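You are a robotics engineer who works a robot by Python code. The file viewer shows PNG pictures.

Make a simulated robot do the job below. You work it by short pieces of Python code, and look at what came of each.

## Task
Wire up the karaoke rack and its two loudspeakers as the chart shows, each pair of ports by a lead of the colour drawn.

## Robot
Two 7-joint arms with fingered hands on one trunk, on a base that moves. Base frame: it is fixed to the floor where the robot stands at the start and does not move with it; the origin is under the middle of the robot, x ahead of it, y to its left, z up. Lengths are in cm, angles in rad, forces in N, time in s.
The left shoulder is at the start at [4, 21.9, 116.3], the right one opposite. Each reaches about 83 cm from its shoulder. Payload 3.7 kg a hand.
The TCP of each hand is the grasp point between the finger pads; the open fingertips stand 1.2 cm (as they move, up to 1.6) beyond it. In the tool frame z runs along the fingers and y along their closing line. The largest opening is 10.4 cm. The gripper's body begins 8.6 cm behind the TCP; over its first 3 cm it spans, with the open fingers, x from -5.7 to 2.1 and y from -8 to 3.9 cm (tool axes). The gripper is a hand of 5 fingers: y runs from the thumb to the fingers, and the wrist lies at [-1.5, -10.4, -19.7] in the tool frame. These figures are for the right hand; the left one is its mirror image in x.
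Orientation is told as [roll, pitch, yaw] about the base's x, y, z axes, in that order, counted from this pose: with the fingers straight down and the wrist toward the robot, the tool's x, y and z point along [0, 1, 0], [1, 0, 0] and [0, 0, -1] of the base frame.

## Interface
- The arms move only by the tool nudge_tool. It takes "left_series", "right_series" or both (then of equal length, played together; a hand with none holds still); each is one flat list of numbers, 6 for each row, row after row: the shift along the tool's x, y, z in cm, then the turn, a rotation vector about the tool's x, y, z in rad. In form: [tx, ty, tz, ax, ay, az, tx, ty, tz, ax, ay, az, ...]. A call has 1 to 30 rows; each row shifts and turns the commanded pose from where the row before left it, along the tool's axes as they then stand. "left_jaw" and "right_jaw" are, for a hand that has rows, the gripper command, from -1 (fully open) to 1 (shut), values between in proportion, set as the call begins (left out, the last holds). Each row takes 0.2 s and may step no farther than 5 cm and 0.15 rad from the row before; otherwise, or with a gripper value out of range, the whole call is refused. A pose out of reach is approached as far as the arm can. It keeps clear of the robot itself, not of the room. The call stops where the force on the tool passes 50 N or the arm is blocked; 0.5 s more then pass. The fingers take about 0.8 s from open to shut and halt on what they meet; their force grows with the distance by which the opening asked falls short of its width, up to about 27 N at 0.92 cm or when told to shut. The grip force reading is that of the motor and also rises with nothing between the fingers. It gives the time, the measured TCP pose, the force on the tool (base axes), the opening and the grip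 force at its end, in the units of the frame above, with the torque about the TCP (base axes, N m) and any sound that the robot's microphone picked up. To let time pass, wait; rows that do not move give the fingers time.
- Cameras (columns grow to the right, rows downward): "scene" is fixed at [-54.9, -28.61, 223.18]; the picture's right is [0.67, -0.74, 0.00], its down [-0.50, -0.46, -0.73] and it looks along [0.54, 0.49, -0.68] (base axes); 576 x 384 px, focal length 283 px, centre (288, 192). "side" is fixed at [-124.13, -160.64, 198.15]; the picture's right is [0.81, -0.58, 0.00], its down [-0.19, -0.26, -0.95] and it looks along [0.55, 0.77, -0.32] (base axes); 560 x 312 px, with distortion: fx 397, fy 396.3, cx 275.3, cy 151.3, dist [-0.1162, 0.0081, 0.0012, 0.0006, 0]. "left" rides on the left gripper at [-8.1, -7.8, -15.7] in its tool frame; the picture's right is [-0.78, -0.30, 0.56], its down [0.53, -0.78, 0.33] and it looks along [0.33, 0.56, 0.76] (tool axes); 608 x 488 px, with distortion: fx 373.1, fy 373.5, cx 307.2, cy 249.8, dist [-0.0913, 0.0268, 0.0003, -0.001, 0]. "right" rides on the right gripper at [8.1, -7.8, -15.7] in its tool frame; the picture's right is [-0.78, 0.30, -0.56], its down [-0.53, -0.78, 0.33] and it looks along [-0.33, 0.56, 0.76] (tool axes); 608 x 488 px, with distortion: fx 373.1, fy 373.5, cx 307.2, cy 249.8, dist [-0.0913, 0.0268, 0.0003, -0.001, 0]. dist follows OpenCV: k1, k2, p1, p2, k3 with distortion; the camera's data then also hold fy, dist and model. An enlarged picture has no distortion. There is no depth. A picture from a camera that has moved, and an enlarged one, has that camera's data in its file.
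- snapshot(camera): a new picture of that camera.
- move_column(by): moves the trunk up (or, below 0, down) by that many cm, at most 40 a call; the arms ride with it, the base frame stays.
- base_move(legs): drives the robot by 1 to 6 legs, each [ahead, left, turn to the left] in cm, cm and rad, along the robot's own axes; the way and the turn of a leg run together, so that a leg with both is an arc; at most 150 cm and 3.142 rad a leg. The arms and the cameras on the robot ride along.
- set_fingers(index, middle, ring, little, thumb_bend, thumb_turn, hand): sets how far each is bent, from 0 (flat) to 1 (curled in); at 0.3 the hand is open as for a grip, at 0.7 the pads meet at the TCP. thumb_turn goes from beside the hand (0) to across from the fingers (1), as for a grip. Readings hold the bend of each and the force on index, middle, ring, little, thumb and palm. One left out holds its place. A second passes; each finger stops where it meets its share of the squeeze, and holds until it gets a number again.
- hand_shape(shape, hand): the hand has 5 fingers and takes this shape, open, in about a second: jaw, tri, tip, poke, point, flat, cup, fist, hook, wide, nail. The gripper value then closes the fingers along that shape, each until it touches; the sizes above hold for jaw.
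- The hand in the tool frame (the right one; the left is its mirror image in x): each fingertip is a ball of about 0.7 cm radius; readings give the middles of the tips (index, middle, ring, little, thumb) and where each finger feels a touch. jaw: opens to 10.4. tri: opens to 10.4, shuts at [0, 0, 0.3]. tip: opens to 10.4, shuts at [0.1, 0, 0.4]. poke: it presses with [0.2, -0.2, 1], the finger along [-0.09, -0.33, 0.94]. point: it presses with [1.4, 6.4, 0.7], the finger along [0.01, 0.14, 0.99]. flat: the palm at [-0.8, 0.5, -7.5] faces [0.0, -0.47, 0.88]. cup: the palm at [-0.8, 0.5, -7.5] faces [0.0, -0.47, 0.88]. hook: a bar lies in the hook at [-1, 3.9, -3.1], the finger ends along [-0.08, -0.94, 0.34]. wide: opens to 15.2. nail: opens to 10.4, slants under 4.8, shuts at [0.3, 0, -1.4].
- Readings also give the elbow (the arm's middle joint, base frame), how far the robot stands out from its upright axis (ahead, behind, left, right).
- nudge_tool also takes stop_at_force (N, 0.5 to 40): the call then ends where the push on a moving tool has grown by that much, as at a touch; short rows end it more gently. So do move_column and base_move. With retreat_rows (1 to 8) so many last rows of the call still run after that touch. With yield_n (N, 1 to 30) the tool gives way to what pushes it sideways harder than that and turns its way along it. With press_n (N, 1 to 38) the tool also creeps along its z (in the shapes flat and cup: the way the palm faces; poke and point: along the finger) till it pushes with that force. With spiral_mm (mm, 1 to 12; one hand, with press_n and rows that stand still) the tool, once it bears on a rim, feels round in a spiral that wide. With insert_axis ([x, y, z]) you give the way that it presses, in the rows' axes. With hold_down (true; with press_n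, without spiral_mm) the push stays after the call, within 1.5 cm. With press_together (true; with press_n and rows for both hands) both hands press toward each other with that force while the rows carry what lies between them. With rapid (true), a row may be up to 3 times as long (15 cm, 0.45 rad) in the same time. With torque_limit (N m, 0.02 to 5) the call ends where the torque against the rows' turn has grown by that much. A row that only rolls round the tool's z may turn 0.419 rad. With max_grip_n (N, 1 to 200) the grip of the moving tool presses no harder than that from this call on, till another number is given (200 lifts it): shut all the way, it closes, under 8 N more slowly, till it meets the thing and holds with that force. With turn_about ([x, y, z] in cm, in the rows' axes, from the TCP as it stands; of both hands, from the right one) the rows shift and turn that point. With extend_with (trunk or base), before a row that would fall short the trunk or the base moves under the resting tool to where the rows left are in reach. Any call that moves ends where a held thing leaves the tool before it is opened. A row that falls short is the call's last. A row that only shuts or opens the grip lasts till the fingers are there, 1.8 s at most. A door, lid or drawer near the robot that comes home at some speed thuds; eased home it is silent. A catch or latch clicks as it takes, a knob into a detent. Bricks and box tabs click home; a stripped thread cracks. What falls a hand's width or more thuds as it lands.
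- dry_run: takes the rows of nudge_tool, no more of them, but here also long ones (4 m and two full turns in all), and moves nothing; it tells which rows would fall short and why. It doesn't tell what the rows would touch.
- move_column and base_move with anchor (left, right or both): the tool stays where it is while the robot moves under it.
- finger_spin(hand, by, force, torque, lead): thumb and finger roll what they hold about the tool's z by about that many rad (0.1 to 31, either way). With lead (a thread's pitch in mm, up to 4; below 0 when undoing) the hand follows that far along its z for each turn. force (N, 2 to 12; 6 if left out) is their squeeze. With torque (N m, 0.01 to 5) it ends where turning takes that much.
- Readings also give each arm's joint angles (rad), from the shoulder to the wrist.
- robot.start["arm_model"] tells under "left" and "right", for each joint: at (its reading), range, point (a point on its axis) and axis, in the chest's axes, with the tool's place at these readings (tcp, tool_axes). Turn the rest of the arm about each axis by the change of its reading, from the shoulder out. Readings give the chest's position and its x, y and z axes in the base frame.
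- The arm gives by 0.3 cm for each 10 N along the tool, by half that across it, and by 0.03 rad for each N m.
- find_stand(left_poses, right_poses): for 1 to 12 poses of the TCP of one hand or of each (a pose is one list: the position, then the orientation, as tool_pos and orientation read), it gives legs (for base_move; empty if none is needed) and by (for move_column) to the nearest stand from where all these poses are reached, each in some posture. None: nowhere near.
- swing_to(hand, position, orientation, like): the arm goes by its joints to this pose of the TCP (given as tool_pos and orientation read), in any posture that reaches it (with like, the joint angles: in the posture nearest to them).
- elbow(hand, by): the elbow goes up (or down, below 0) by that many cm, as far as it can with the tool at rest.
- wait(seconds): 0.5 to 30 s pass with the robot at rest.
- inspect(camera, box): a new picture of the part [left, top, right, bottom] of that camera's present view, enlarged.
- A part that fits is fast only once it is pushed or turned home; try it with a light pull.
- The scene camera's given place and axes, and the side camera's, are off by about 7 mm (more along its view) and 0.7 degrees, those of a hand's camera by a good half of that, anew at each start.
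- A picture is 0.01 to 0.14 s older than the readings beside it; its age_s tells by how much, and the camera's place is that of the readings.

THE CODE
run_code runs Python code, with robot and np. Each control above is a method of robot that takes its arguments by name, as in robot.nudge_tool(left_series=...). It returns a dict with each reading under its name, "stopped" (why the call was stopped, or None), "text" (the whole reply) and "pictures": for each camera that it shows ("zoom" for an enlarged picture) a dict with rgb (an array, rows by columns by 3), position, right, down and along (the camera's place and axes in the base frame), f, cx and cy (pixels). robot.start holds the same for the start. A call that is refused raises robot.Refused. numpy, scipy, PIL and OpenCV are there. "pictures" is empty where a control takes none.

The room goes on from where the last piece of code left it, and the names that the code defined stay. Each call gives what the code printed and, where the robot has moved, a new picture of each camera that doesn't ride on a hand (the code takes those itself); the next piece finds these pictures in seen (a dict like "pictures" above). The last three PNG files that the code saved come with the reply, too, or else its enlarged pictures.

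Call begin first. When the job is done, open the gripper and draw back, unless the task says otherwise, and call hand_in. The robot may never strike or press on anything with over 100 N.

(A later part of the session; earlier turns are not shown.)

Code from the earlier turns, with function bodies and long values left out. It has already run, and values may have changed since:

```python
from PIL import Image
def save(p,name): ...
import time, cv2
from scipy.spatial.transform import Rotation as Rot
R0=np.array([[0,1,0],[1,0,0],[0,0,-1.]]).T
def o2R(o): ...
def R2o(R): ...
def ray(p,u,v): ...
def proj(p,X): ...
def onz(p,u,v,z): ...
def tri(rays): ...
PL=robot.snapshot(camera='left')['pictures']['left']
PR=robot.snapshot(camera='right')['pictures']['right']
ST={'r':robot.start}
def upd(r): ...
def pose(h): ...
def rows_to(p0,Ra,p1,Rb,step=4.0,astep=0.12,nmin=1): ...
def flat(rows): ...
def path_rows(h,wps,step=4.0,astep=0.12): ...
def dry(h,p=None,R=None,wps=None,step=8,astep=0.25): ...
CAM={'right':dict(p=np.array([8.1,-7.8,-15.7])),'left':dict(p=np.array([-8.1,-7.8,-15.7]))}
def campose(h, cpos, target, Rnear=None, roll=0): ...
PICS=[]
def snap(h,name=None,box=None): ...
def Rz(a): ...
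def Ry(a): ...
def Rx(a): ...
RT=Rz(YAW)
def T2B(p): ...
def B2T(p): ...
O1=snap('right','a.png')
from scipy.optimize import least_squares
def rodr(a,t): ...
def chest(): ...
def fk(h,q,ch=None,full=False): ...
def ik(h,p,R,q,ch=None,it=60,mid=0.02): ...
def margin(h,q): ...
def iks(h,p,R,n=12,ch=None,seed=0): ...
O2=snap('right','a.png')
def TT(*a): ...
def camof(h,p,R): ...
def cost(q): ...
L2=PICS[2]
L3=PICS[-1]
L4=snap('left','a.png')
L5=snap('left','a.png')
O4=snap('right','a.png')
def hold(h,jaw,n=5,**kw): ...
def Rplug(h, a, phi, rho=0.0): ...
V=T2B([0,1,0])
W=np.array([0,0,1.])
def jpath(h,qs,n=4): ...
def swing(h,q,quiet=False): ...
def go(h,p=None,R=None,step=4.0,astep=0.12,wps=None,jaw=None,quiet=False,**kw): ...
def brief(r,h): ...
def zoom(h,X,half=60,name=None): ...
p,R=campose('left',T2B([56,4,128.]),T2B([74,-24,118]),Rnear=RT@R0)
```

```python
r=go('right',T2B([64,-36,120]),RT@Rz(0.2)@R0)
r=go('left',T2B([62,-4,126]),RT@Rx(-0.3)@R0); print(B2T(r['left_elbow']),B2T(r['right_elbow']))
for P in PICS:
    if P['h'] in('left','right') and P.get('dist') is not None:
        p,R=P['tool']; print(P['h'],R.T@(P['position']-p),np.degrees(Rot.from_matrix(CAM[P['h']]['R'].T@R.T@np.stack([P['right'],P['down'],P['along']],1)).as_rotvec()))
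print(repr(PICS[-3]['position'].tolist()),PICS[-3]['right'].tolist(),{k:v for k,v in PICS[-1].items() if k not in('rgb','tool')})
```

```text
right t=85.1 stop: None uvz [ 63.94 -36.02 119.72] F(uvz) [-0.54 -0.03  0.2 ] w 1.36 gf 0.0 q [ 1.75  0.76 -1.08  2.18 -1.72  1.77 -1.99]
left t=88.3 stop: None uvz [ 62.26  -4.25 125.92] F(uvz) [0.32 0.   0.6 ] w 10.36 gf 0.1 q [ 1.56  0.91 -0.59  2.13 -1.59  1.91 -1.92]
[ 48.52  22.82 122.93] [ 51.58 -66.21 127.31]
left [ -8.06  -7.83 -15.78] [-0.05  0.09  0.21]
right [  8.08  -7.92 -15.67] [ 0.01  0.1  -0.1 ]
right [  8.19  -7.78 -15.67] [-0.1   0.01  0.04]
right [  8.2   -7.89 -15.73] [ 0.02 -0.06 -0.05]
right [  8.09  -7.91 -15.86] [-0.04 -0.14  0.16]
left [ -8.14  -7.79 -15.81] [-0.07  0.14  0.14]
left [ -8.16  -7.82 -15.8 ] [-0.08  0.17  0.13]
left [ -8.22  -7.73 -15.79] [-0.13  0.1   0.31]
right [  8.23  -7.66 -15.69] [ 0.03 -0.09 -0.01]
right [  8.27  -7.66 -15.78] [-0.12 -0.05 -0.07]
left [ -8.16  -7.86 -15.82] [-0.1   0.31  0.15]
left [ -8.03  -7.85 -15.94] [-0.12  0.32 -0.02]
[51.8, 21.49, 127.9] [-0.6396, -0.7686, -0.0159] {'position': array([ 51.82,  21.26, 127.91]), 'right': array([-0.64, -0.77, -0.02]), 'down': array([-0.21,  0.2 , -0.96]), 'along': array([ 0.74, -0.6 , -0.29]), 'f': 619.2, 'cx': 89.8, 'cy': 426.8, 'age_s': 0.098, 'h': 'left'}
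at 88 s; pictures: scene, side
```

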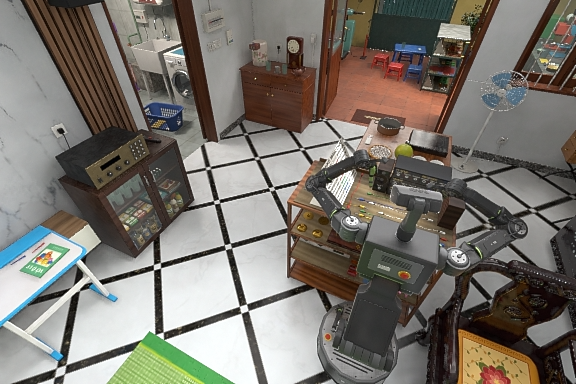

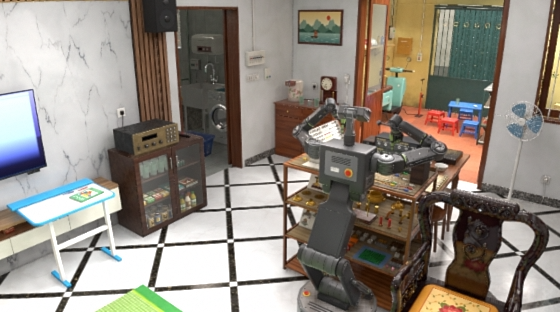

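```python
CAM['right']['p']=np.array([8.18,-7.79,-15.73]); CAM['left']['p']=np.array([-8.14,-7.81,-15.82])
ZT=95.3
OBS={'table':([55.5,-56,60],[107,42,ZT]),'rack':([89.5,-45,ZT],[105,-12,117.6]),'spkL':([89.3,-12,ZT],[105,-3.6,113.2]),'spkR':([74.6,-53.9,ZT],[89.7,-45.5,113.2]),'chair':([40,-115,0],[62,-60,106]),'chairarm':([0,-115,0],[60,-58,72])}
def dbox(P,lo,hi):
    lo=np.array(lo);hi=np.array(hi); dd=np.maximum(lo-P,P-hi); return np.linalg.norm(np.maximum(dd,0),axis=1)+np.minimum(dd.max(1),0)
def dchart(P):
    n=np.array([0,-0.866,0.5]);t=np.array([0,0.5,0.866]);Q=P-np.array([60,10.4,ZT])
    L=np.stack([Q[:,0],Q@t,Q@n],1); return np.minimum(dbox(L,[0,0,-0.5],[42.5,30.5,0]),dbox(P,[68,17,ZT],[94,27,112]))
def seg(a,b,r,n=4): return [list(np.array(a)*(1-t)+np.array(b)*t)+[r] for t in np.linspace(0,1,n)]
def handpts(h,open_=2.2):
    o=open_
    S_=[[0,o,.4,.7],[0,-o,.35,.7]]+seg([0,o,.4],[.5,o+1.8,-3.2],.8)[1:]+seg([.5,o+1.8,-3.2],[1.2,3,-7.8],1.0)+seg([0,-o,.35],[0,-o-2.5,-4.5],.9)[1:]+seg([0,-o-2.5,-4.5],[0,-4.5,-9],1.6)
    for x,z in((-.9,-3.1),(-2.7,-3.4),(-4.3,-4.5)): S_+=seg([x,3,z],[x,0,z],.8,3)+seg([x,3,z],[x-.2,2.8,-8],1.0,3)
    for x in(0.3,-3.5): S_+=seg([x,1.5,-8.5],[x*.5-.7,-5,-13],2.2)
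    S_+=seg([-1.5,-6.5,-14.5],[-1.5,-10.4,-19.7],4.2,3)+seg([1,-8,-16.5],[8.1,-7.8,-15.7],1.0)+[[8.5,-8.3,-16.5,2.2]]
    S_=np.array(S_)
    if h=='left': S_[:,0]*=-1
    return S_
def clear(h,p,R,q=None,open_=2.2,skip=()):
    S_=handpts(h,open_); P=B2T(S_[:,:3]@R.T+p); rad=S_[:,3]; nm=['hand']*len(P); nm[0]=nm[1]='tip'; nm[-1]='cam'
    if q is not None:
        pts=B2T(fk(h,q,full=True)[2]); E=np.array(seg(pts[1],pts[3],5.5,6)+seg(pts[3],pts[5],5.0,7)); P=np.vstack([P,E[:,:3]]); rad=np.r_[rad,E[:,3]]; nm+=['arm']*len(E)
    best=(1e9,)
    for k in list(OBS)+['chart']:
        if k in skip: continue
        dd=(dchart(P) if k=='chart' else dbox(P,*OBS[k]))-rad
        if 'tips' in skip: dd[:2]=1e9
        i=dd.argmin()
        if dd[i]<best[0]: best=(round(float(dd[i]),1),k,nm[i],int(i))
    return best
def check(h,wps,open_=2.2,skip=(),start=None,verbose=True):
    if start is None: p,R=pose(h); q=np.array(ST['r'][h+'_joint angles'])
    else: p,R,q=start
    worst=(1e9,);mm=9;err=0
    for w in wps:
        p1=np.array(w[0],float) if w[0] is not None else p; R1=w[1] if w[1] is not None else R
        rv=Rot.from_matrix(R.T@R1).as_rotvec(); n=int(max(1,np.linalg.norm(p1-p)/3,np.linalg.norm(rv)/0.15))
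        for t in np.linspace(0,1,n+1)[1:]:
            pt=p+(p1-p)*t; Rt=R@Rot.from_rotvec(rv*t).as_matrix()
            q,e,a=ik(h,pt,Rt,q,it=16,mid=0.05); err=max(err,e+a*20); mm=min(mm,margin(h,q))
            c=clear(h,pt,Rt,q,open_,skip)
            if c[0]<worst[0]: worst=c
        p,R=p1,R1
    if verbose: print('check',h,'clear',worst,'margin %.2f err %.2f'%(mm,err),'q',q)
    return dict(clear=worst,margin=mm,err=err,end=(p,R,q))
def sgo(h,p=None,R=None,wps=None,minclear=2.0,skip=(),open_=2.2,**kw):
    wps=wps or [(p,R)]
    c=check(h,wps,open_,skip,verbose=False)
    if c['clear'][0]<minclear or c['err']>0.5: raise RuntimeError('unsafe path %s %s margin %.2f err %.2f q %s'%(h,c['clear'],c['margin'],c['err'],c['end'][2]))
    r=go(h,wps=wps,**kw)
    if r['stopped'] or r['short']: raise RuntimeError('stopped')
    return r
r=upd(robot.hand_shape(shape='tip',hand='left')); r=hold('left',0.45); r=hold('right',0.45)
CAL=[]
views=[([58,-36,132],[89,-34,104],0.2,0),([62,-42,120],[89,-32,100],0.3,0),([60,-28,124],[89,-34,100],-0.4,0),([66,-24,130],[89,-36,100],-1.0,0),([70,-20,124],[89,-36,102],-1.3,0),([62,-30,140],[89,-34,104],-0.6,0)]
for c,tg,yw,ro in views:
    p,R=campose('right',T2B(c),T2B(tg),Rnear=RT@Rz(yw)@R0,roll=ro)
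    try:
        sgo('right',p,R,minclear=3); robot.wait(seconds=0.5); CAL.append(snap('right'))
    except RuntimeError as e: print(e)
def sheet(ps,name,nc=3,sc=1.0):
    ims=[np.asarray(P['rgb'] if isinstance(P,dict) else P).astype(np.uint8) for P in ps]; Hh=max(i.shape[0] for i in ims);Ww=max(i.shape[1] for i in ims)
    nr=(len(ims)+nc-1)//nc; out=np.zeros((nr*Hh,nc*Ww,3),np.uint8)
    for k,i in enumerate(ims): out[(k//nc)*Hh:(k//nc)*Hh+i.shape[0],(k%nc)*Ww:(k%nc)*Ww+i.shape[1]]=i
    if sc!=1: out=cv2.resize(out,None,fx=sc,fy=sc,interpolation=cv2.INTER_AREA)
    Image.fromarray(out).save(name)
sheet(CAL,'a.png',3,0.75)
```

```text
right t=95.4 stop: None uvz [ 70.43 -37.65 117.42] F(uvz) [ 1.01 -0.12 -0.9 ] w 2.58 gf 0.0 q [ 1.5   0.98 -1.04  2.15 -1.86  1.29 -2.32]
unsafe path right (-0.2, 'spkR', 'hand', 39) margin 0.22 err 0.00 q [ 1.42  1.1  -1.42  1.95 -1.76  0.6  -2.78]
right t=97.2 stop: None uvz [ 72.23 -32.05 109.53] F(uvz) [-0.48  0.79  0.8 ] w 2.58 gf 0.1 q [ 1.31  0.77 -1.21  2.28 -2.52  1.48 -1.6 ]
right t=99.8 stop: None uvz [ 74.48 -29.03 113.2 ] F(uvz) [ 1.14 -0.37  0.2 ] w 2.58 gf 0.0 q [ 1.51  0.51 -1.28  2.11 -2.42  1.82 -1.01]
right t=101.5 stop: None uvz [ 78.54 -28.07 108.7 ] F(uvz) [ 0.64 -0.63  0.5 ] w 2.58 gf 0.1 q [ 1.59  0.35 -1.61  1.93 -2.57  1.85 -0.71]
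right t=103.8 stop: None uvz [ 70.75 -32.15 122.85] F(uvz) [ 0.41  0.6  -0.1 ] w 2.58 gf 0.1 q [ 1.91  0.8  -1.34  2.1  -1.85  1.43 -1.39]
at 104 s; pictures: scene, side, a.png
```

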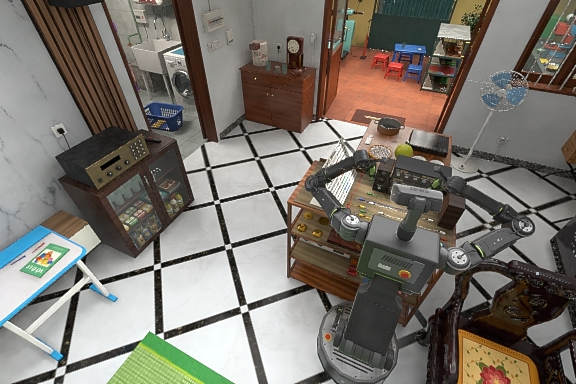

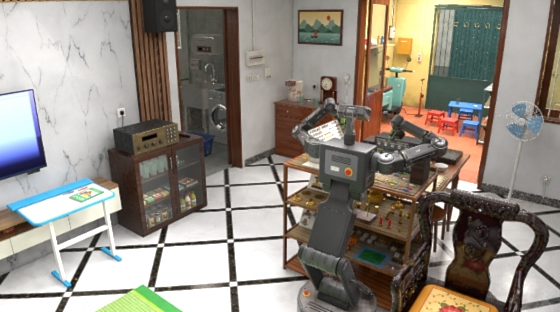

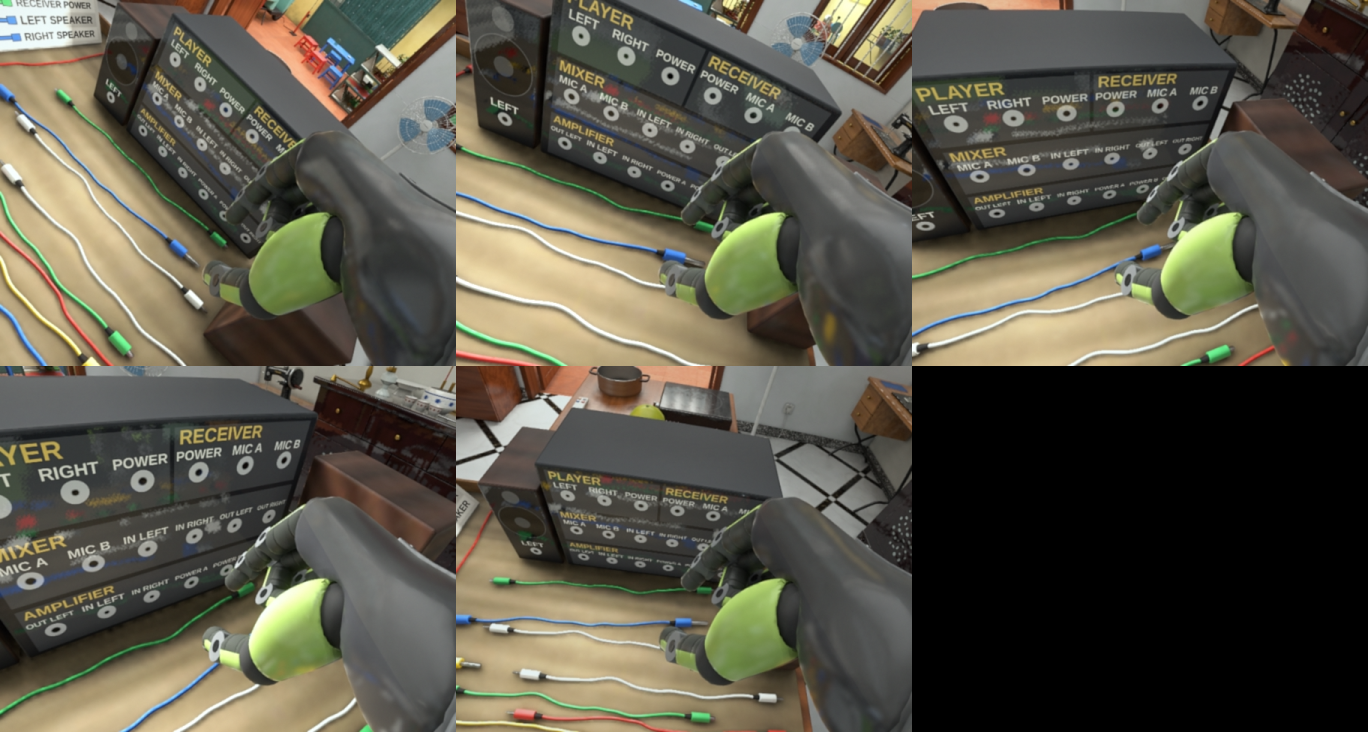

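```python
sgo('right',T2B([62,-50,126]),RT@Rz(-0.2)@R0)
CL=[]
views=[([58,-8,134],[89,-14,104],-0.2,0),([60,-6,122],[89,-14,100],0.1,0),([60,-16,124],[89,-14,100],0.4,0),([66,-22,130],[89,-12,100],1.0,0),([70,-26,124],[89,-14,102],1.3,0),([62,-20,140],[89,-16,104],0.6,0)]
for c,tg,yw,ro in views:
    p,R=campose('left',T2B(c),T2B(tg),Rnear=RT@Rz(yw)@R0,roll=ro)
    try:
        sgo('left',p,R,minclear=3); upd(robot.wait(seconds=0.5)); CL.append(snap('left'))
    except RuntimeError as e: print(e)
sheet(CL,'a.png',3,0.75)
```

```text
right t=106.4 stop: None uvz [ 61.89 -49.94 125.94] F(uvz) [ 0.45 -0.57 -0.7 ] w 2.58 gf 0.1 q [ 2.12  1.1  -1.28  2.13 -1.56  1.88 -1.97]
left t=108.3 stop: None uvz [ 69.92  -8.19 118.58] F(uvz) [ 0.6   0.22 -0.9 ] w 2.86 gf 0.0 q [ 1.25  0.93 -0.69  2.09 -1.78  1.41 -2.48]
left t=109.9 stop: None uvz [ 73.36  -8.53 107.73] F(uvz) [ 0.22 -0.6   0.5 ] w 2.86 gf 0.2 q [ 0.8   1.03 -0.68  2.12 -2.05  0.89 -2.43]
left t=111.5 stop: None uvz [ 72.39 -13.92 109.26] F(uvz) [ 0.03  0.41 -0.1 ] w 2.86 gf 0.0 q [ 0.94  0.73 -0.8   2.29 -2.54  1.44 -1.88]
left t=114.1 stop: None uvz [ 74.54 -17.96 113.13] F(uvz) [-0.    0.63 -0.3 ] w 2.86 gf 0.1 q [ 1.22  0.44 -0.98  2.13 -2.61  1.92 -1.24]
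left t=115.8 stop: None uvz [ 79.36 -20.22 108.2 ] F(uvz) [0.57 0.76 0.3 ] w 2.86 gf 0.1 q [ 1.3   0.36 -1.32  1.93 -2.82  1.84 -0.9 ]
left t=117.8 stop: None uvz [ 70.8  -18.23 122.62] F(uvz) [ 0.35 -0.54 -0.6 ] w 2.86 gf 0.0 q [ 1.71  0.64 -1.11  2.08 -1.97  1.62 -1.38]
at 118 s; pictures: scene, side, a.png
```

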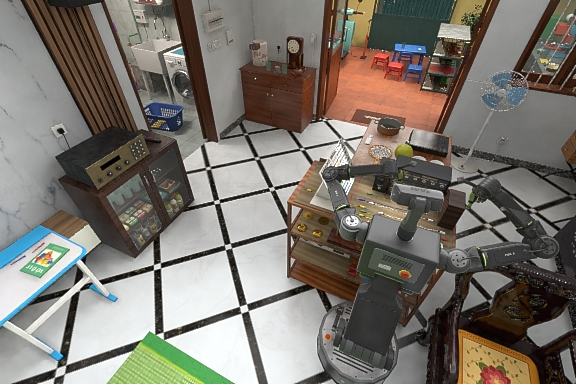

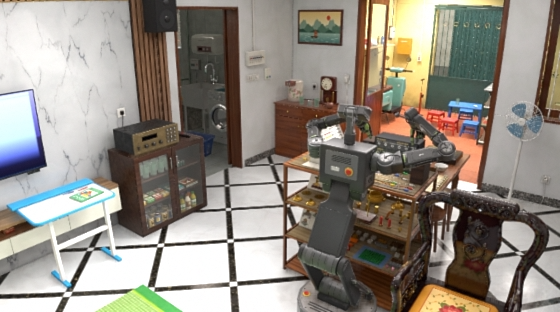

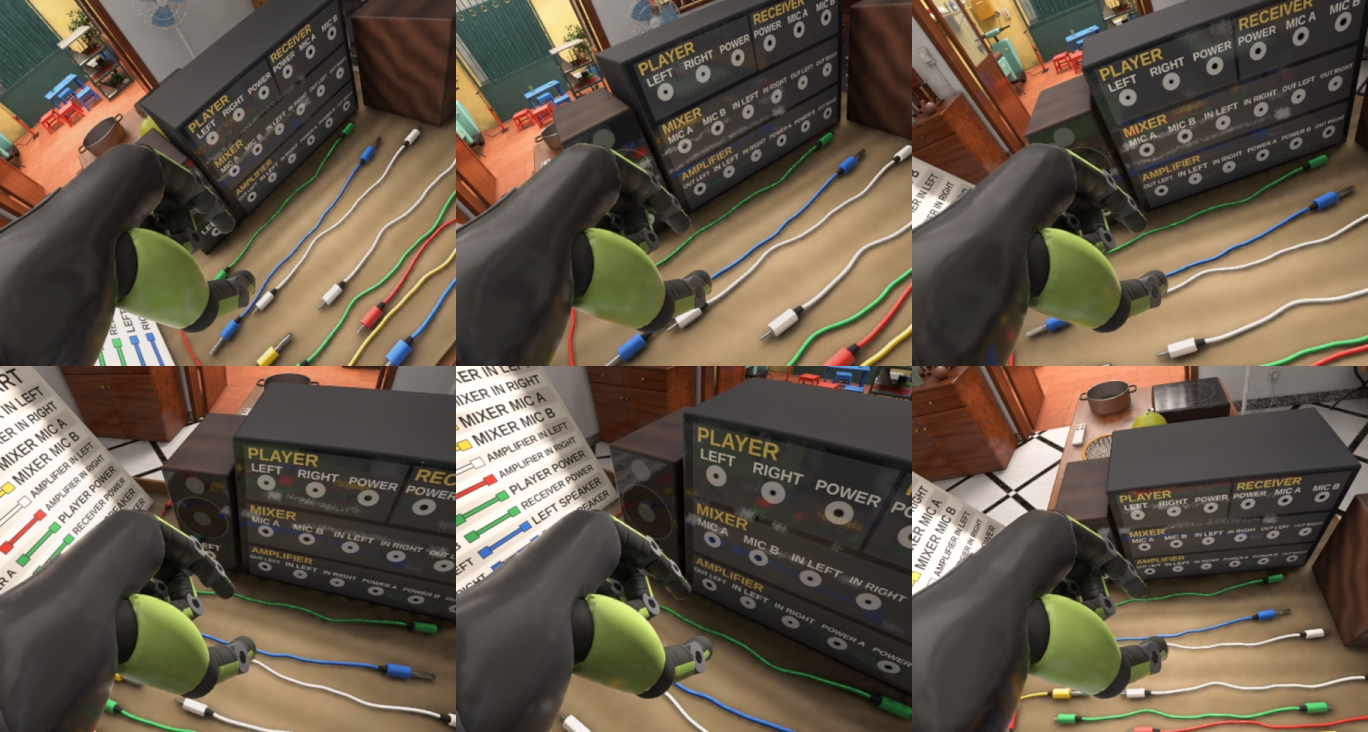

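```python
def rect(P,o,ex,ey,w,hh,s):
    # image of plane o+ex*i/s+ey*j/s
    jj,ii=np.mgrid[0:int(hh*s),0:int(w*s)]
    X=np.asarray(o)+ii.reshape(-1,1)/s*np.asarray(ex)+jj.reshape(-1,1)/s*np.asarray(ey)
    uv=proj(P,X).astype(np.float32)
    Q=X-np.asarray(P['position']); z=Q@P['along']; bad=(z<0.1)|(np.hypot(Q@P['right'],Q@P['down'])>1.25*z); uv[bad]=-10
    return cv2.remap(np.asarray(P['rgb']).astype(np.uint8),uv[:,0].reshape(ii.shape),uv[:,1].reshape(ii.shape),cv2.INTER_CUBIC)
sheet([rect(P,T2B([89.5,-2,119]),-V,-W,45,25,14) for P in (CAL[1],CAL[3],CL[2],CL[5])],'a.png',2)
```

```text
at 118 s; pictures: a.png
```

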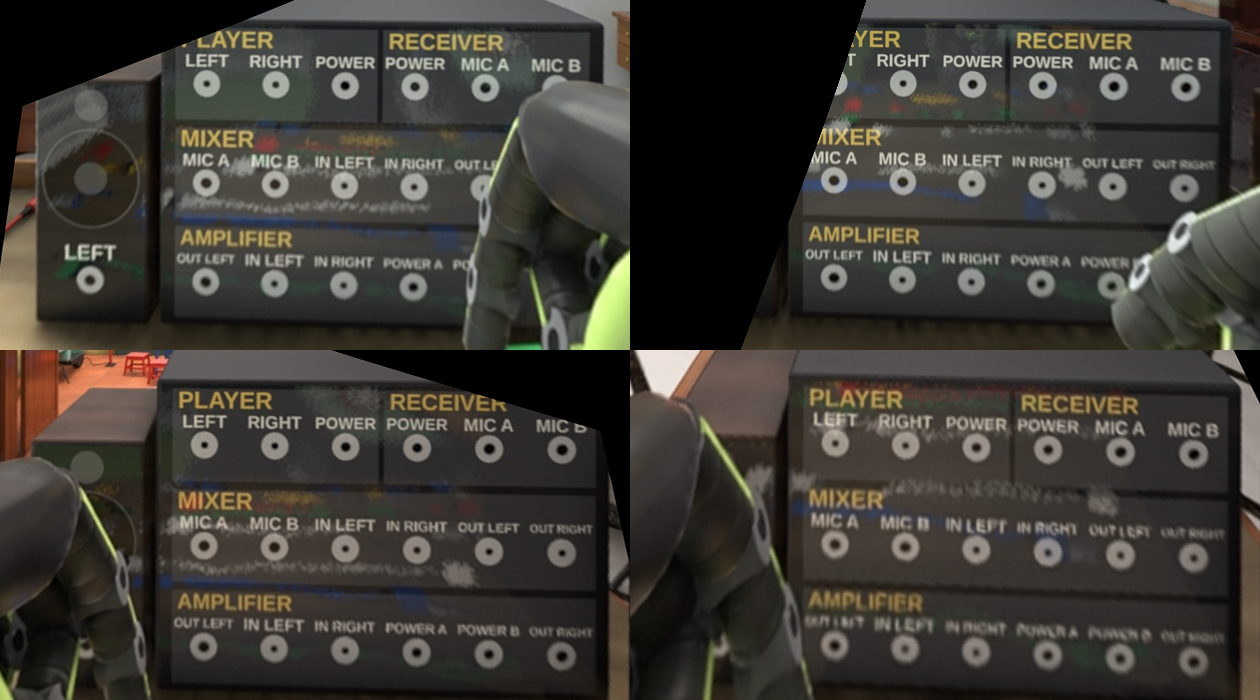

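```python
PORT={}
for rn,z in (('T',112.6),('M',105.6),('B',98.4)):
    for k in range(6): PORT[rn+str(k+1)]=T2B([89.5,-16.6-5*k,z])
PORT['SL']=T2B([89.5,-8.3,98.5])
HOLE={k:0.2 for k in PORT}
for k in 'T5 T6 M1 M2 B1 B6 SL'.split(): HOLE[k]=0.36
for k in 'T3 T4 B4 B5'.split(): HOLE[k]=0.31
def findport(P,X,hole,rad=1.2,s=20,Vv=None):
    Vv=V if Vv is None else Vv
    hw=rad+1.35; o=X+Vv*hw+W*hw
    im=rect(P,o,-Vv,-W,2*hw,2*hw,s); g=im.astype(np.float32).min(2)
    if (im.sum(2)==0).mean()>0.15: return None
    n=int(1.25*s); yy,xx=np.mgrid[-n:n+1,-n:n+1]/s; rr=np.hypot(xx,yy)
    T=cv2.GaussianBlur(((rr<1.0)&(rr>hole)).astype(np.float32),(0,0),0.07*s)
    M=cv2.matchTemplate(g,T,cv2.TM_CCOEFF_NORMED); j,i=np.unravel_index(M.argmax(),M.shape)
    if not(0<i<M.shape[1]-1 and 0<j<M.shape[0]-1): return None
    di=0.5*(M[j,i-1]-M[j,i+1])/(M[j,i-1]-2*M[j,i]+M[j,i+1]); dj=0.5*(M[j-1,i]-M[j+1,i])/(M[j-1,i]-2*M[j,i]+M[j+1,i])
    Y=o-Vv*(i+di+n)/s-W*(j+dj+n)/s
    return proj(P,Y),float(M[j,i]),Y
VIEWS=CAL+CL+[O1,O2,L3]
OBSV=[]
for vi,P in enumerate(VIEWS):
    n=0
    for k,X in PORT.items():
        f=findport(P,X,HOLE[k])
        if f and f[1]>0.85: OBSV.append((vi,k,f[0])); n+=1
    print(vi,P['h'],n,end='; ')
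def nomtool(P):
    h=P['h']; C=np.stack([P['right'],P['down'],P['along']],1); u_,s_,vt=np.linalg.svd(C); C=u_@vt
    R2=C@CAM[h]['R'].T; p2=P['position']-R2@CAM[h]['p']; p1,R1=P['tool']
    R=R1@Rot.from_rotvec(0.5*Rot.from_matrix(R1.T@R2).as_rotvec()).as_matrix()
    return (p1+p2)/2,R
NT=[nomtool(P) for P in VIEWS]
def portmodel(x):
    Rr=RT@Rz(x[3]); out={}
    for ri,rn in enumerate('TMB'):
        for k in range(6): out[rn+str(k+1)]=T2B(x[:3])+Rr@np.array([0,-x[4]*k,[x[5],x[6],0][ri]])
    out['SL']=T2B(x[7:10]); return out
def resid(x,full=False):
    pm=portmodel(x[:10]); he={'right':x[10:16],'left':x[16:22]}; res=[];cams=[]
    for vi,P in enumerate(VIEWS):
        h=P['h']; e=x[22+6*vi:28+6*vi]; p,R=NT[vi]; p=p+e[:3]; R=R@Rot.from_rotvec(e[3:]).as_matrix()
        c=p+R@(CAM[h]['p']+he[h][:3]); C=R@CAM[h]['R']@Rot.from_rotvec(he[h][3:]).as_matrix()
        cams.append(dict(P,position=c,right=C[:,0],down=C[:,1],along=C[:,2]))
        res+=list(e[:3]/0.07)+list(e[3:]/0.002)
    for h in he: res+=list(he[h][:3]/0.4)+list(he[h][3:]/0.007)
    rp=[]
    for vi in range(len(VIEWS)):
        ob=[o for o in OBSV if o[0]==vi]
        if ob: rp+=list((np.atleast_2d(proj(cams[vi],np.array([pm[o[1]] for o in ob])))-np.array([o[2] for o in ob])).ravel())
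    if full: return np.array(rp)
    return np.r_[res,np.array(rp)/0.25]
x0=np.r_[89.5,-16.6,98.4,0,5,14.2,7.1,89.5,-8.3,98.5,np.zeros(12+6*len(VIEWS))]
s=least_squares(resid,x0,loss='soft_l1',x_scale='jac'); XB=s.x
print();print('rms px',resid(XB,True).std()); print(np.round(XB[:10],4).tolist()); print('R',XB[10:13],np.degrees(XB[13:16]),'L',XB[16:19],np.degrees(XB[19:22]))
E=XB[22:].reshape(-1,6); print(np.c_[E[:,:3],np.degrees(E[:,3:])])
cov=np.linalg.inv(s.jac.T@s.jac); print(np.sqrt(np.diag(cov))[:22].round(3).tolist())
```

```text
0 right 13; 1 right 14; 2 right 18; 3 right 15; 4 right 14; 5 left 18; 6 left 17; 7 left 16; 8 left 12; 9 left 11; 10 left 14; 11 right 14; 12 right 10; 13 left 10; 
rms px 0.06753946163669083
[90.2484, -16.6599, 98.048, -0.0181, 4.9931, 14.3461, 7.1717, 90.3138, -8.2527, 98.0678]
R [-0.04  0.42  0.47] [-0.34  0.15 -0.43] L [-0.29  0.81  0.31] [-0.02 -0.07 -0.35]
[[-0.03  0.04 -0.05  0.01  0.   -0.02]
 [ 0.   -0.01  0.02 -0.01  0.03  0.03]
 [-0.01 -0.06  0.01  0.01  0.03 -0.02]
 [ 0.03  0.04  0.01  0.03 -0.05 -0.02]
 [-0.    0.01 -0.   -0.   -0.07  0.02]
 [-0.03 -0.02 -0.03  0.04 -0.1   0.01]
 [ 0.05  0.01  0.02 -0.01  0.08 -0.02]
 [-0.05  0.01  0.05  0.01  0.01  0.01]
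 [-0.05  0.01  0.01 -0.    0.02 -0.02]
 [ 0.06  0.    0.01 -0.   -0.01  0.02]
 [ 0.02 -0.02 -0.02 -0.01 -0.04 -0.02]
 [ 0.01  0.02 -0.07 -0.02  0.02 -0.01]
 [-0.   -0.11  0.06  0.01 -0.    0.02]
 [-0.    0.01 -0.02 -0.02  0.03 -0.01]]
[0.07, 0.061, 0.143, 0.002, 0.014, 0.04, 0.022, 0.088, 0.075, 0.156, 0.088, 0.084, 0.107, 0.001, 0.001, 0.002, 0.087, 0.08, 0.116, 0.001, 0.001, 0.001]
at 118 s; pictures: none, as the robot has not moved
```

```python
PORT=portmodel(XB[:10]); HE={'right':XB[10:16].copy(),'left':XB[16:22].copy()}
def calib(P):
    h=P['h']
    if h not in HE or P.get('cal'): return P
    p,R=nomtool(P); c=p+R@(CAM[h]['p']+HE[h][:3]); C=R@CAM[h]['R']@Rot.from_rotvec(HE[h][3:]).as_matrix()
    return dict(P,position=c,right=C[:,0],down=C[:,1],along=C[:,2],cal=True,tool=(p,R),raw=P)
def snap(h,name=None,box=None):
    if box is None: P=robot.snapshot(camera=h)['pictures'][h]
    else: P=robot.inspect(camera=h,box=[float(b) for b in box])['pictures']['zoom']
    P=dict(P); P['h']=h
    if h in ('left','right'): P['tool']=pose(h)
    P=calib(P)
    if name: save(P,name)
    return P
def camof(h,p,R): return p+R@(CAM[h]['p']+HE[h][:3]),R@CAM[h]['R']@Rot.from_rotvec(HE[h][3:]).as_matrix()
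YAW=0.317+XB[3]; RT=Rz(YAW); U=T2B([1,0,0]);V=T2B([0,1,0]); RD=RT@R0
for k in ('B1','B6','T1','SL'): print(k,B2T(PORT[k]))
PLc=calib(dict(PL,h='left',tool=(np.array(robot.start['left_tool_pos']),o2R(robot.start['left_orientation']))))
PRc=calib(dict(PR,h='right',tool=(np.array(robot.start['right_tool_pos']),o2R(robot.start['right_orientation']))))
O2c,O1c,L2c,L3c,O4c,L4c,L5c=[calib(P) for P in (O2,O1,L2,L3,O4,L4,L5)]
print('far-left top',TT((O2c,(329,124)),(PRc,(359,59))))
print('near-left top',TT((O2c,(240,266)),(PRc,(360,127))))
print('near-right top',TT((O2c,(331,322)),(PRc,(397,150))))
print('near-left bot',TT((O2c,(221,298)),(PRc,(294,180))))
print('rack bot right',TT((O2c,(277,195)),(PRc,(294,114))))
print('rack top right',TT((O2c,(338,88)),(O1c,(577,160))))
print('tray corner',TT((O2c,(216,489)),(PRc,(333,293))))
print('chart bot near',TT((PLc,(394,305)),(L2c,(444,405)),(L3c,(435,457)),(L4c,(352,239))))
print('top far',TT((PLc,(93,152)),(L2c,(170,151)),(L3c,(156,189))))
print('spkL bot front left',TT((L2c,(434,180)),(L3c,(426,216)),(PLc,(337,131))))
def topview(P,z=95.6,u0=100,v0=15,w=70,hh=45,s=14,grid=True):
    im=rect(P,T2B([u0,v0,z]),-V,-U,w,hh,s)
    if grid:
        g=5 if w>25 else 1
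        for v in np.arange(np.ceil((v0-w)/g)*g,v0+.01,g):
            x=int(round((v0-v)*s)); cv2.line(im,(x,0),(x,8),(255,255,0),1); cv2.putText(im,'%d'%v,(x-10,20),0,0.4,(255,255,0),1)
            for u in np.arange(np.ceil((u0-hh)/g)*g,u0+.01,g): cv2.circle(im,(x,int(round((u0-u)*s))),1,(0,255,255),-1)
        for u in np.arange(np.ceil((u0-hh)/g)*g,u0+.01,g):
            y=int(round((u0-u)*s)); cv2.putText(im,'%d'%u,(2,y+4),0,0.4,(255,255,0),1)
    return im
sheet([topview(PRc),topview(L4c)],'a.png',1)
```

```text
B1 [ 90.54 -15.02  98.05]
B6 [ 90.54 -39.99  98.05]
T1 [ 90.54 -15.02 112.39]
SL [90.45 -6.62 98.07]
far-left top (array([ 90.47, -44.41, 112.63]), array([0.35, 0.35]))
near-left top (array([ 75.61, -44.55, 112.46]), array([0.21, 0.21]))
near-right top (array([ 75.84, -52.63, 111.99]), array([0.06, 0.06]))
near-left bot (array([ 75.62, -44.35,  95.31]), array([0.04, 0.04]))
rack bot right (array([ 90.91, -43.18,  95.02]), array([0.15, 0.15]))
rack top right (array([ 90.95, -43.29, 116.8 ]), array([0.07, 0.07]))
tray corner (array([ 57.64, -54.94,  93.75]), array([0.01, 0.01]))
chart bot near (array([60.6 , 11.27, 95.02]), array([0.23, 0.11, 0.21, 0.25]))
top far (array([103.33,  26.39, 120.6 ]), array([0.12, 0.19, 0.1 ]))
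spkL bot front left (array([90.49, -2.47, 95.09]), array([0.01, 0.08, 0.07]))
at 118 s; pictures: a.png
```

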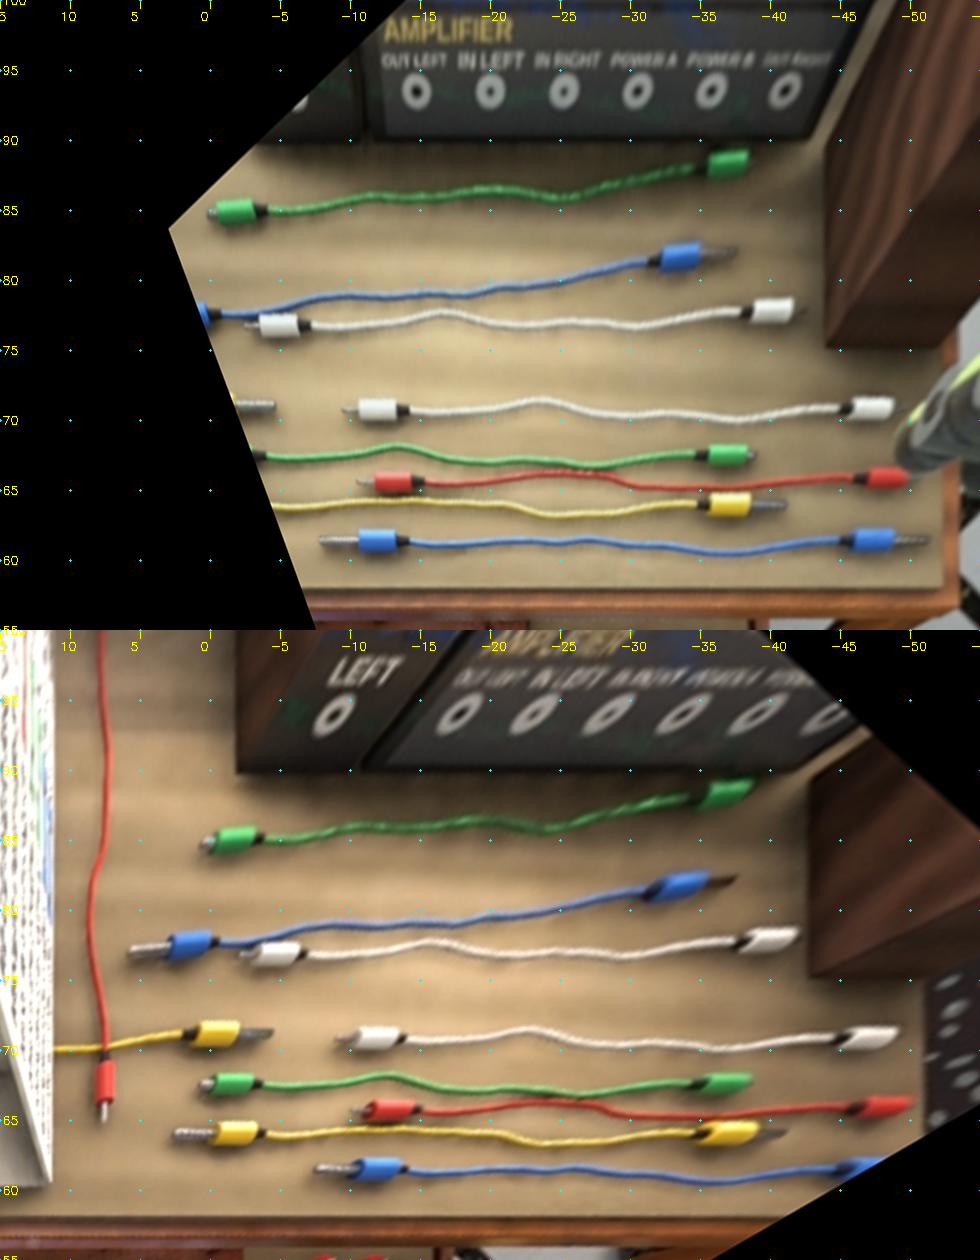

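```python
ZT=95.0
OBS={'table':([57.3,-55,60],[107,44,ZT]),'rack':([90.5,-43.2,ZT],[106,-11.8,117]),'spkL':([90.45,-10.8,ZT],[105.5,-2.4,112.6]),'spkR':([75.5,-52.6,ZT],[90.5,-44.3,112.6]),'chair':([41,-115,0],[63,-59,106]),'chairarm':([0,-115,0],[61,-57,72])}
def dchart(P):
    n=np.array([0,-0.866,0.5]);t=np.array([0,0.5,0.866]);Q=P-np.array([60.5,11.2,ZT])
    L=np.stack([Q[:,0],Q@t,Q@n],1); return np.minimum(dbox(L,[0,0,-0.5],[43,30.5,0]),dbox(P,[68,20,ZT],[96,29,112]))
sgo('left',T2B([62,-6,126]),RT@Rz(0.3)@R0)
print('base',B2T(ST['r']['robot x, y, heading']))
for yw in (-1.57,-0.8,0,0.8,1.57):
    s=iks('right',T2B([83,-48.4,108.5]),RT@Rz(yw)@R0,8); print(yw,[(q,round(margin('right',q),2)) for q in s[:3]])
```

```text
left t=120.4 stop: None uvz [ 62.18  -6.04 126.  ] F(uvz) [-1.13 -0.28  0.1 ] w 2.86 gf 0.0 q [ 2.26  0.78 -1.46  2.09 -1.49  1.85 -1.59]
base [ 24.32 -22.77   0.32]
-1.57 [(array([ 1.94,  0.37, -2.07,  1.15, -1.61,  1.81, -0.93]), 0.2), (array([ 1.19, -0.38,  0.42,  1.14, -1.34, -1.93,  1.02]), 0.03)]
-0.8 [(array([ 1.91,  0.67, -1.88,  1.56, -1.95,  1.55, -1.45]), 0.46), (array([ 0.98, -0.26,  0.21,  1.56, -0.82, -1.86,  0.32]), 0.14), (array([ 0.97, -0.21,  0.15,  1.56,  2.38,  1.9 , -2.78]), 0.11)]
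0 [(array([ 1.76,  0.91, -1.65,  1.65, -1.91,  1.18, -2.31]), 0.7)]
0.8 [(array([ 1.92,  0.89, -1.92,  1.37, -1.09,  0.93,  2.71]), 0.29), (array([ 1.15,  0.71, -0.59,  1.37, -1.84,  1.53,  2.78]), 0.22), (array([ 1.99, -0.33,  2.05,  1.37, -1.39, -1.46, -1.79]), 0.07)]
1.57 [(array([ 1.72,  0.65, -1.67,  0.81, -0.85,  1.52,  1.76]), 0.48), (array([ 1.54,  0.63, -1.22,  0.81, -1.19,  1.65,  1.84]), 0.35), (array([ 1.85, -0.09,  2.01,  0.81, -1.52, -1.84, -2.14]), 0.16)]
at 120 s; pictures: scene, side
```

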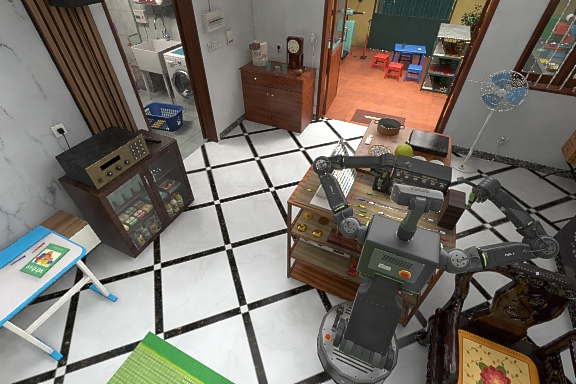

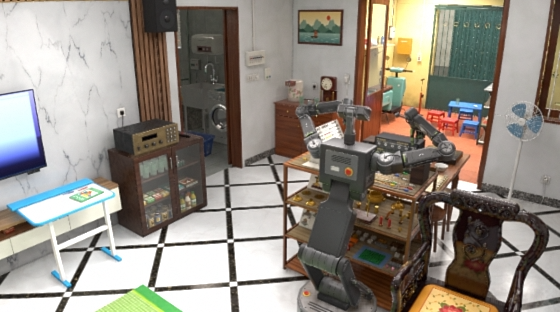

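```python
RS=RT@Rz(-np.pi/2)@R0
r=upd(robot.hand_shape(shape='jaw',hand='right'))
sgo('right',wps=[(T2B([76,-48.4,124]),RT@Rz(-0.9)@R0),(T2B([83.2,-48.4,116]),RS)],open_=5.9,minclear=1.5)
upd(robot.wait(seconds=0.5)); P=snap('right','a.png'); print(ST['r']['right_fingertips'])
SPK0=P
im=topview(P,z=112.6,u0=95,v0=-38,w=20,hh=24,s=25); Image.fromarray(im).save('b.png')
```

```text
right t=124.4 stop: None uvz [ 83.15 -48.02 116.25] F(uvz) [ 0.6   0.24 -0.1 ] w 10.29 gf 0.0 q [ 2.08  0.33 -2.1   1.05 -1.53  1.89 -1.04]
[[0.64, 5.4, 0.33], [-1.12, 5.93, 0.41], [-2.68, 5.94, 0.13], [-4.35, 5.69, -1.93], [0.03, -5.98, 0.17]]
at 125 s; pictures: scene, side, a.png, b.png
```

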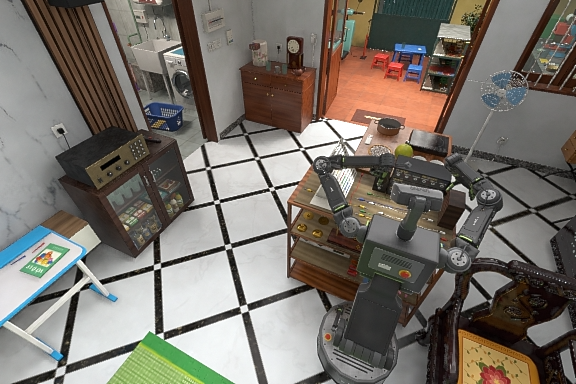

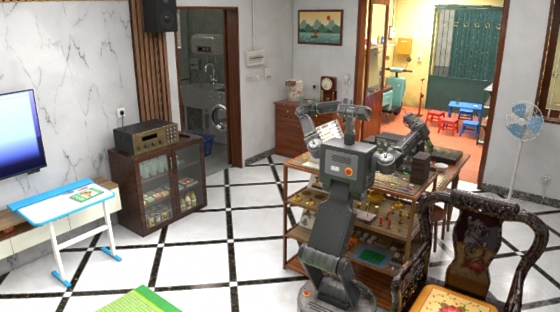

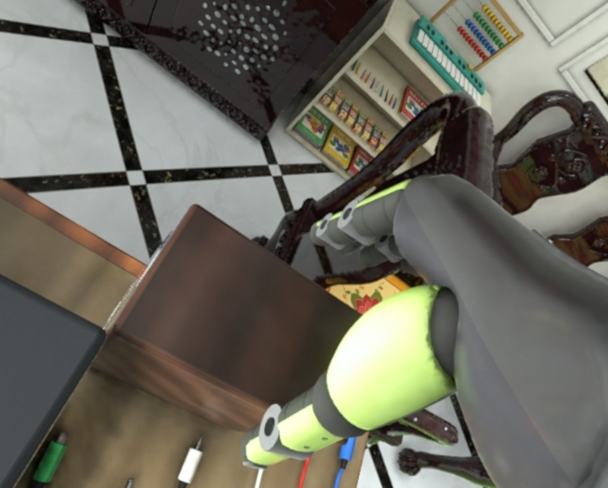

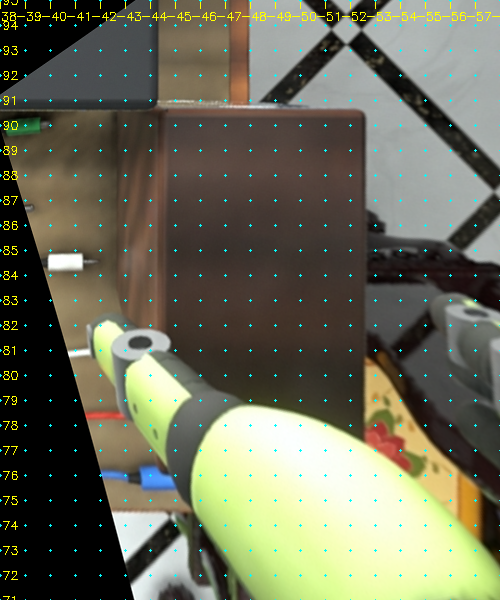

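```python
def fine(h,p,R,tol=0.08,n=3,**kw):
    for k in range(n):
        p0,R_=pose(h)
        if np.linalg.norm(p0-p)<tol and np.linalg.norm(Rot.from_matrix(R_.T@R).as_rotvec())<0.006: break
        r=go(h,p,R,step=2,quiet=True,**kw)
        if r['stopped'] or r['short']: raise RuntimeError('stopped')
    return ST['r']
fine('right',T2B([83.2,-48.55,114.5]),RS)
r=go('right',T2B([83.2,-48.55,109.8]),RS,step=1,stop_at_force=4)
print(r['right_finger forces'])
if not r['stopped']:
    r=hold('right',1,n=6,max_grip_n=200); brief(r,'right'); print(r['right_finger forces'],r['right_fingertips'])
    r=upd(robot.wait(seconds=0.5)); brief(r,'right'); SPK_GRIP=pose('right')
    r=go('right',pose('right')[0]+[0,0,1.0],None,step=0.25,stop_at_force=20)
    r=upd(robot.wait(seconds=0.5)); brief(r,'right'); print(r['right_finger forces'],r['right_torque'])
P=snap('right','a.png'); zoom('side',T2B([83,-48,100]),35,'b.png')
```

```text
right t=129.5 stop: None uvz [ 83.27 -48.61 109.97] F(uvz) [ 0.15 -0.88  3.1 ] w 9.9 gf 0.0 q [ 1.99  0.37 -2.12  1.14 -1.57  1.8  -0.95]
[2.1, 0.0, 0.0, 0.0, 0.8, 0.1]
right t=131.3 stop: None uvz [ 83.33 -48.51 109.94] F(uvz) [-1.08  1.59  2.3 ] w 8.67 gf 26.9 q [ 1.99  0.36 -2.12  1.14 -1.58  1.8  -0.95]
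[20.2, 6.8, 4.6, 4.3, 38.4, 0.0] [[0.63, 5.02, 0.47], [-1.1, 4.67, 0.44], [-2.8, 4.63, -0.01], [-4.29, 5.16, -1.56], [0.02, -4.82, 0.44]]
right t=131.8 stop: None uvz [ 83.33 -48.55 109.95] F(uvz) [0.15 0.16 2.3 ] w 8.63 gf 27.3 q [ 1.99  0.36 -2.12  1.14 -1.57  1.8  -0.95]
right t=133.2 stop: None uvz [ 83.23 -48.81 110.2 ] F(uvz) [  1.07   0.09 -15.5 ] w 8.67 gf 26.8 q [ 2.    0.37 -2.12  1.15 -1.57  1.81 -0.95]
right t=133.7 stop: None uvz [ 83.24 -48.81 110.35] F(uvz) [  1.1   -1.18 -14.9 ] w 8.72 gf 27.0 q [ 2.    0.37 -2.12  1.15 -1.57  1.81 -0.95]
[16.4, 7.6, 5.1, 3.6, 32.2, 0.1] [-0.16, -0.04, 0.0]
at 134 s; pictures: scene, side, a.png, b.png
```

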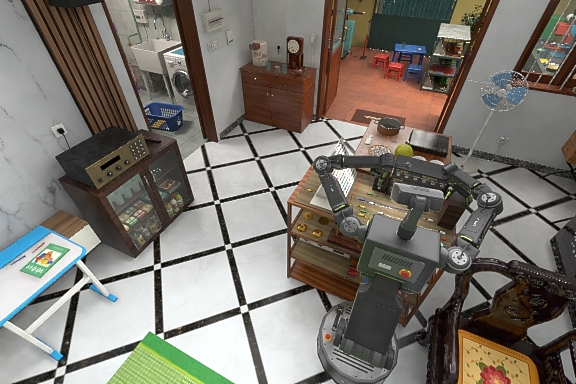

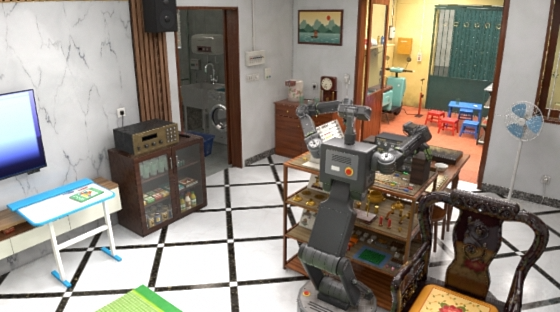

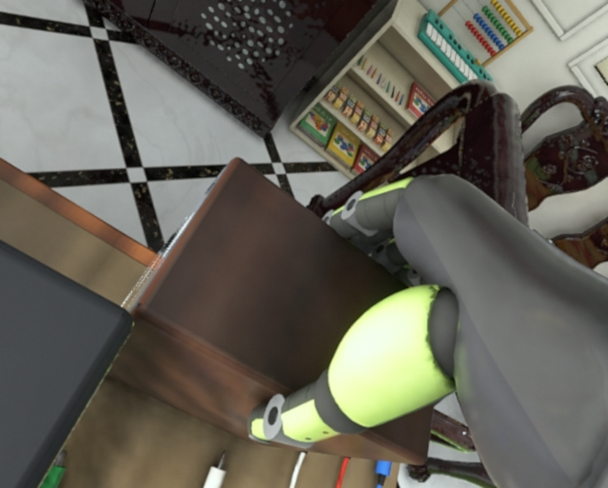

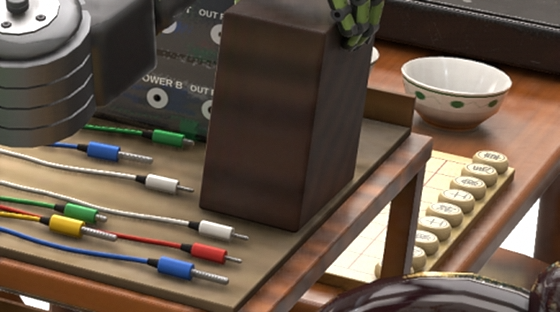

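```python
def rel(h,dB,n=1,rv=(0,0,0),**kw):
    R=pose(h)[1]; row=list(R.T@np.asarray(dB,float)/n)+list(np.asarray(rv,float)/n)
    return upd(robot.nudge_tool(**{h+'_series':flat([row]*n)},**kw))
r=rel('right',[0,0,0.4],2,stop_at_force=10); r=upd(robot.wait(seconds=0.5)); brief(r,'right'); print(r['right_finger forces'],r['right_torque'])
```

```text
right t=135.2 stop: None uvz [ 83.32 -48.66 110.81] F(uvz) [  0.68   0.84 -15.1 ] w 8.77 gf 26.6 q [ 2.    0.37 -2.11  1.14 -1.57  1.81 -0.95]
[12.9, 8.1, 4.9, 1.5, 27.0, 0.1] [-0.07, -0.1, 0.06]
at 135 s; pictures: scene, side
```

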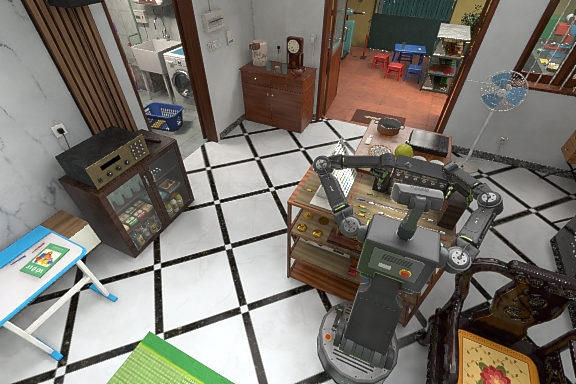

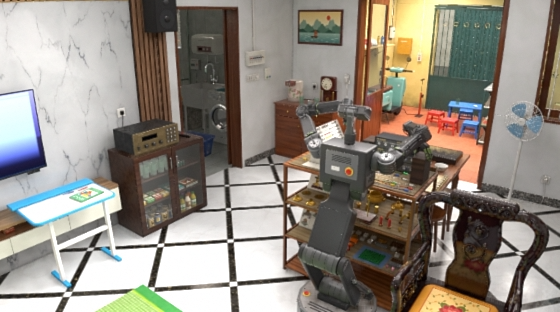

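```python
P2=snap('right'); sheet([P,P2],'a.png',2); zoom('side',T2B([83,-48,100]),35,'b.png')
a=np.asarray(P['rgb']).astype(int); b=np.asarray(P2['rgb']).astype(int); Image.fromarray(np.clip(128+3*(a-b),0,255).astype(np.uint8)).save('c.png')
```

```text
at 135 s; pictures: a.png, b.png, c.png
```

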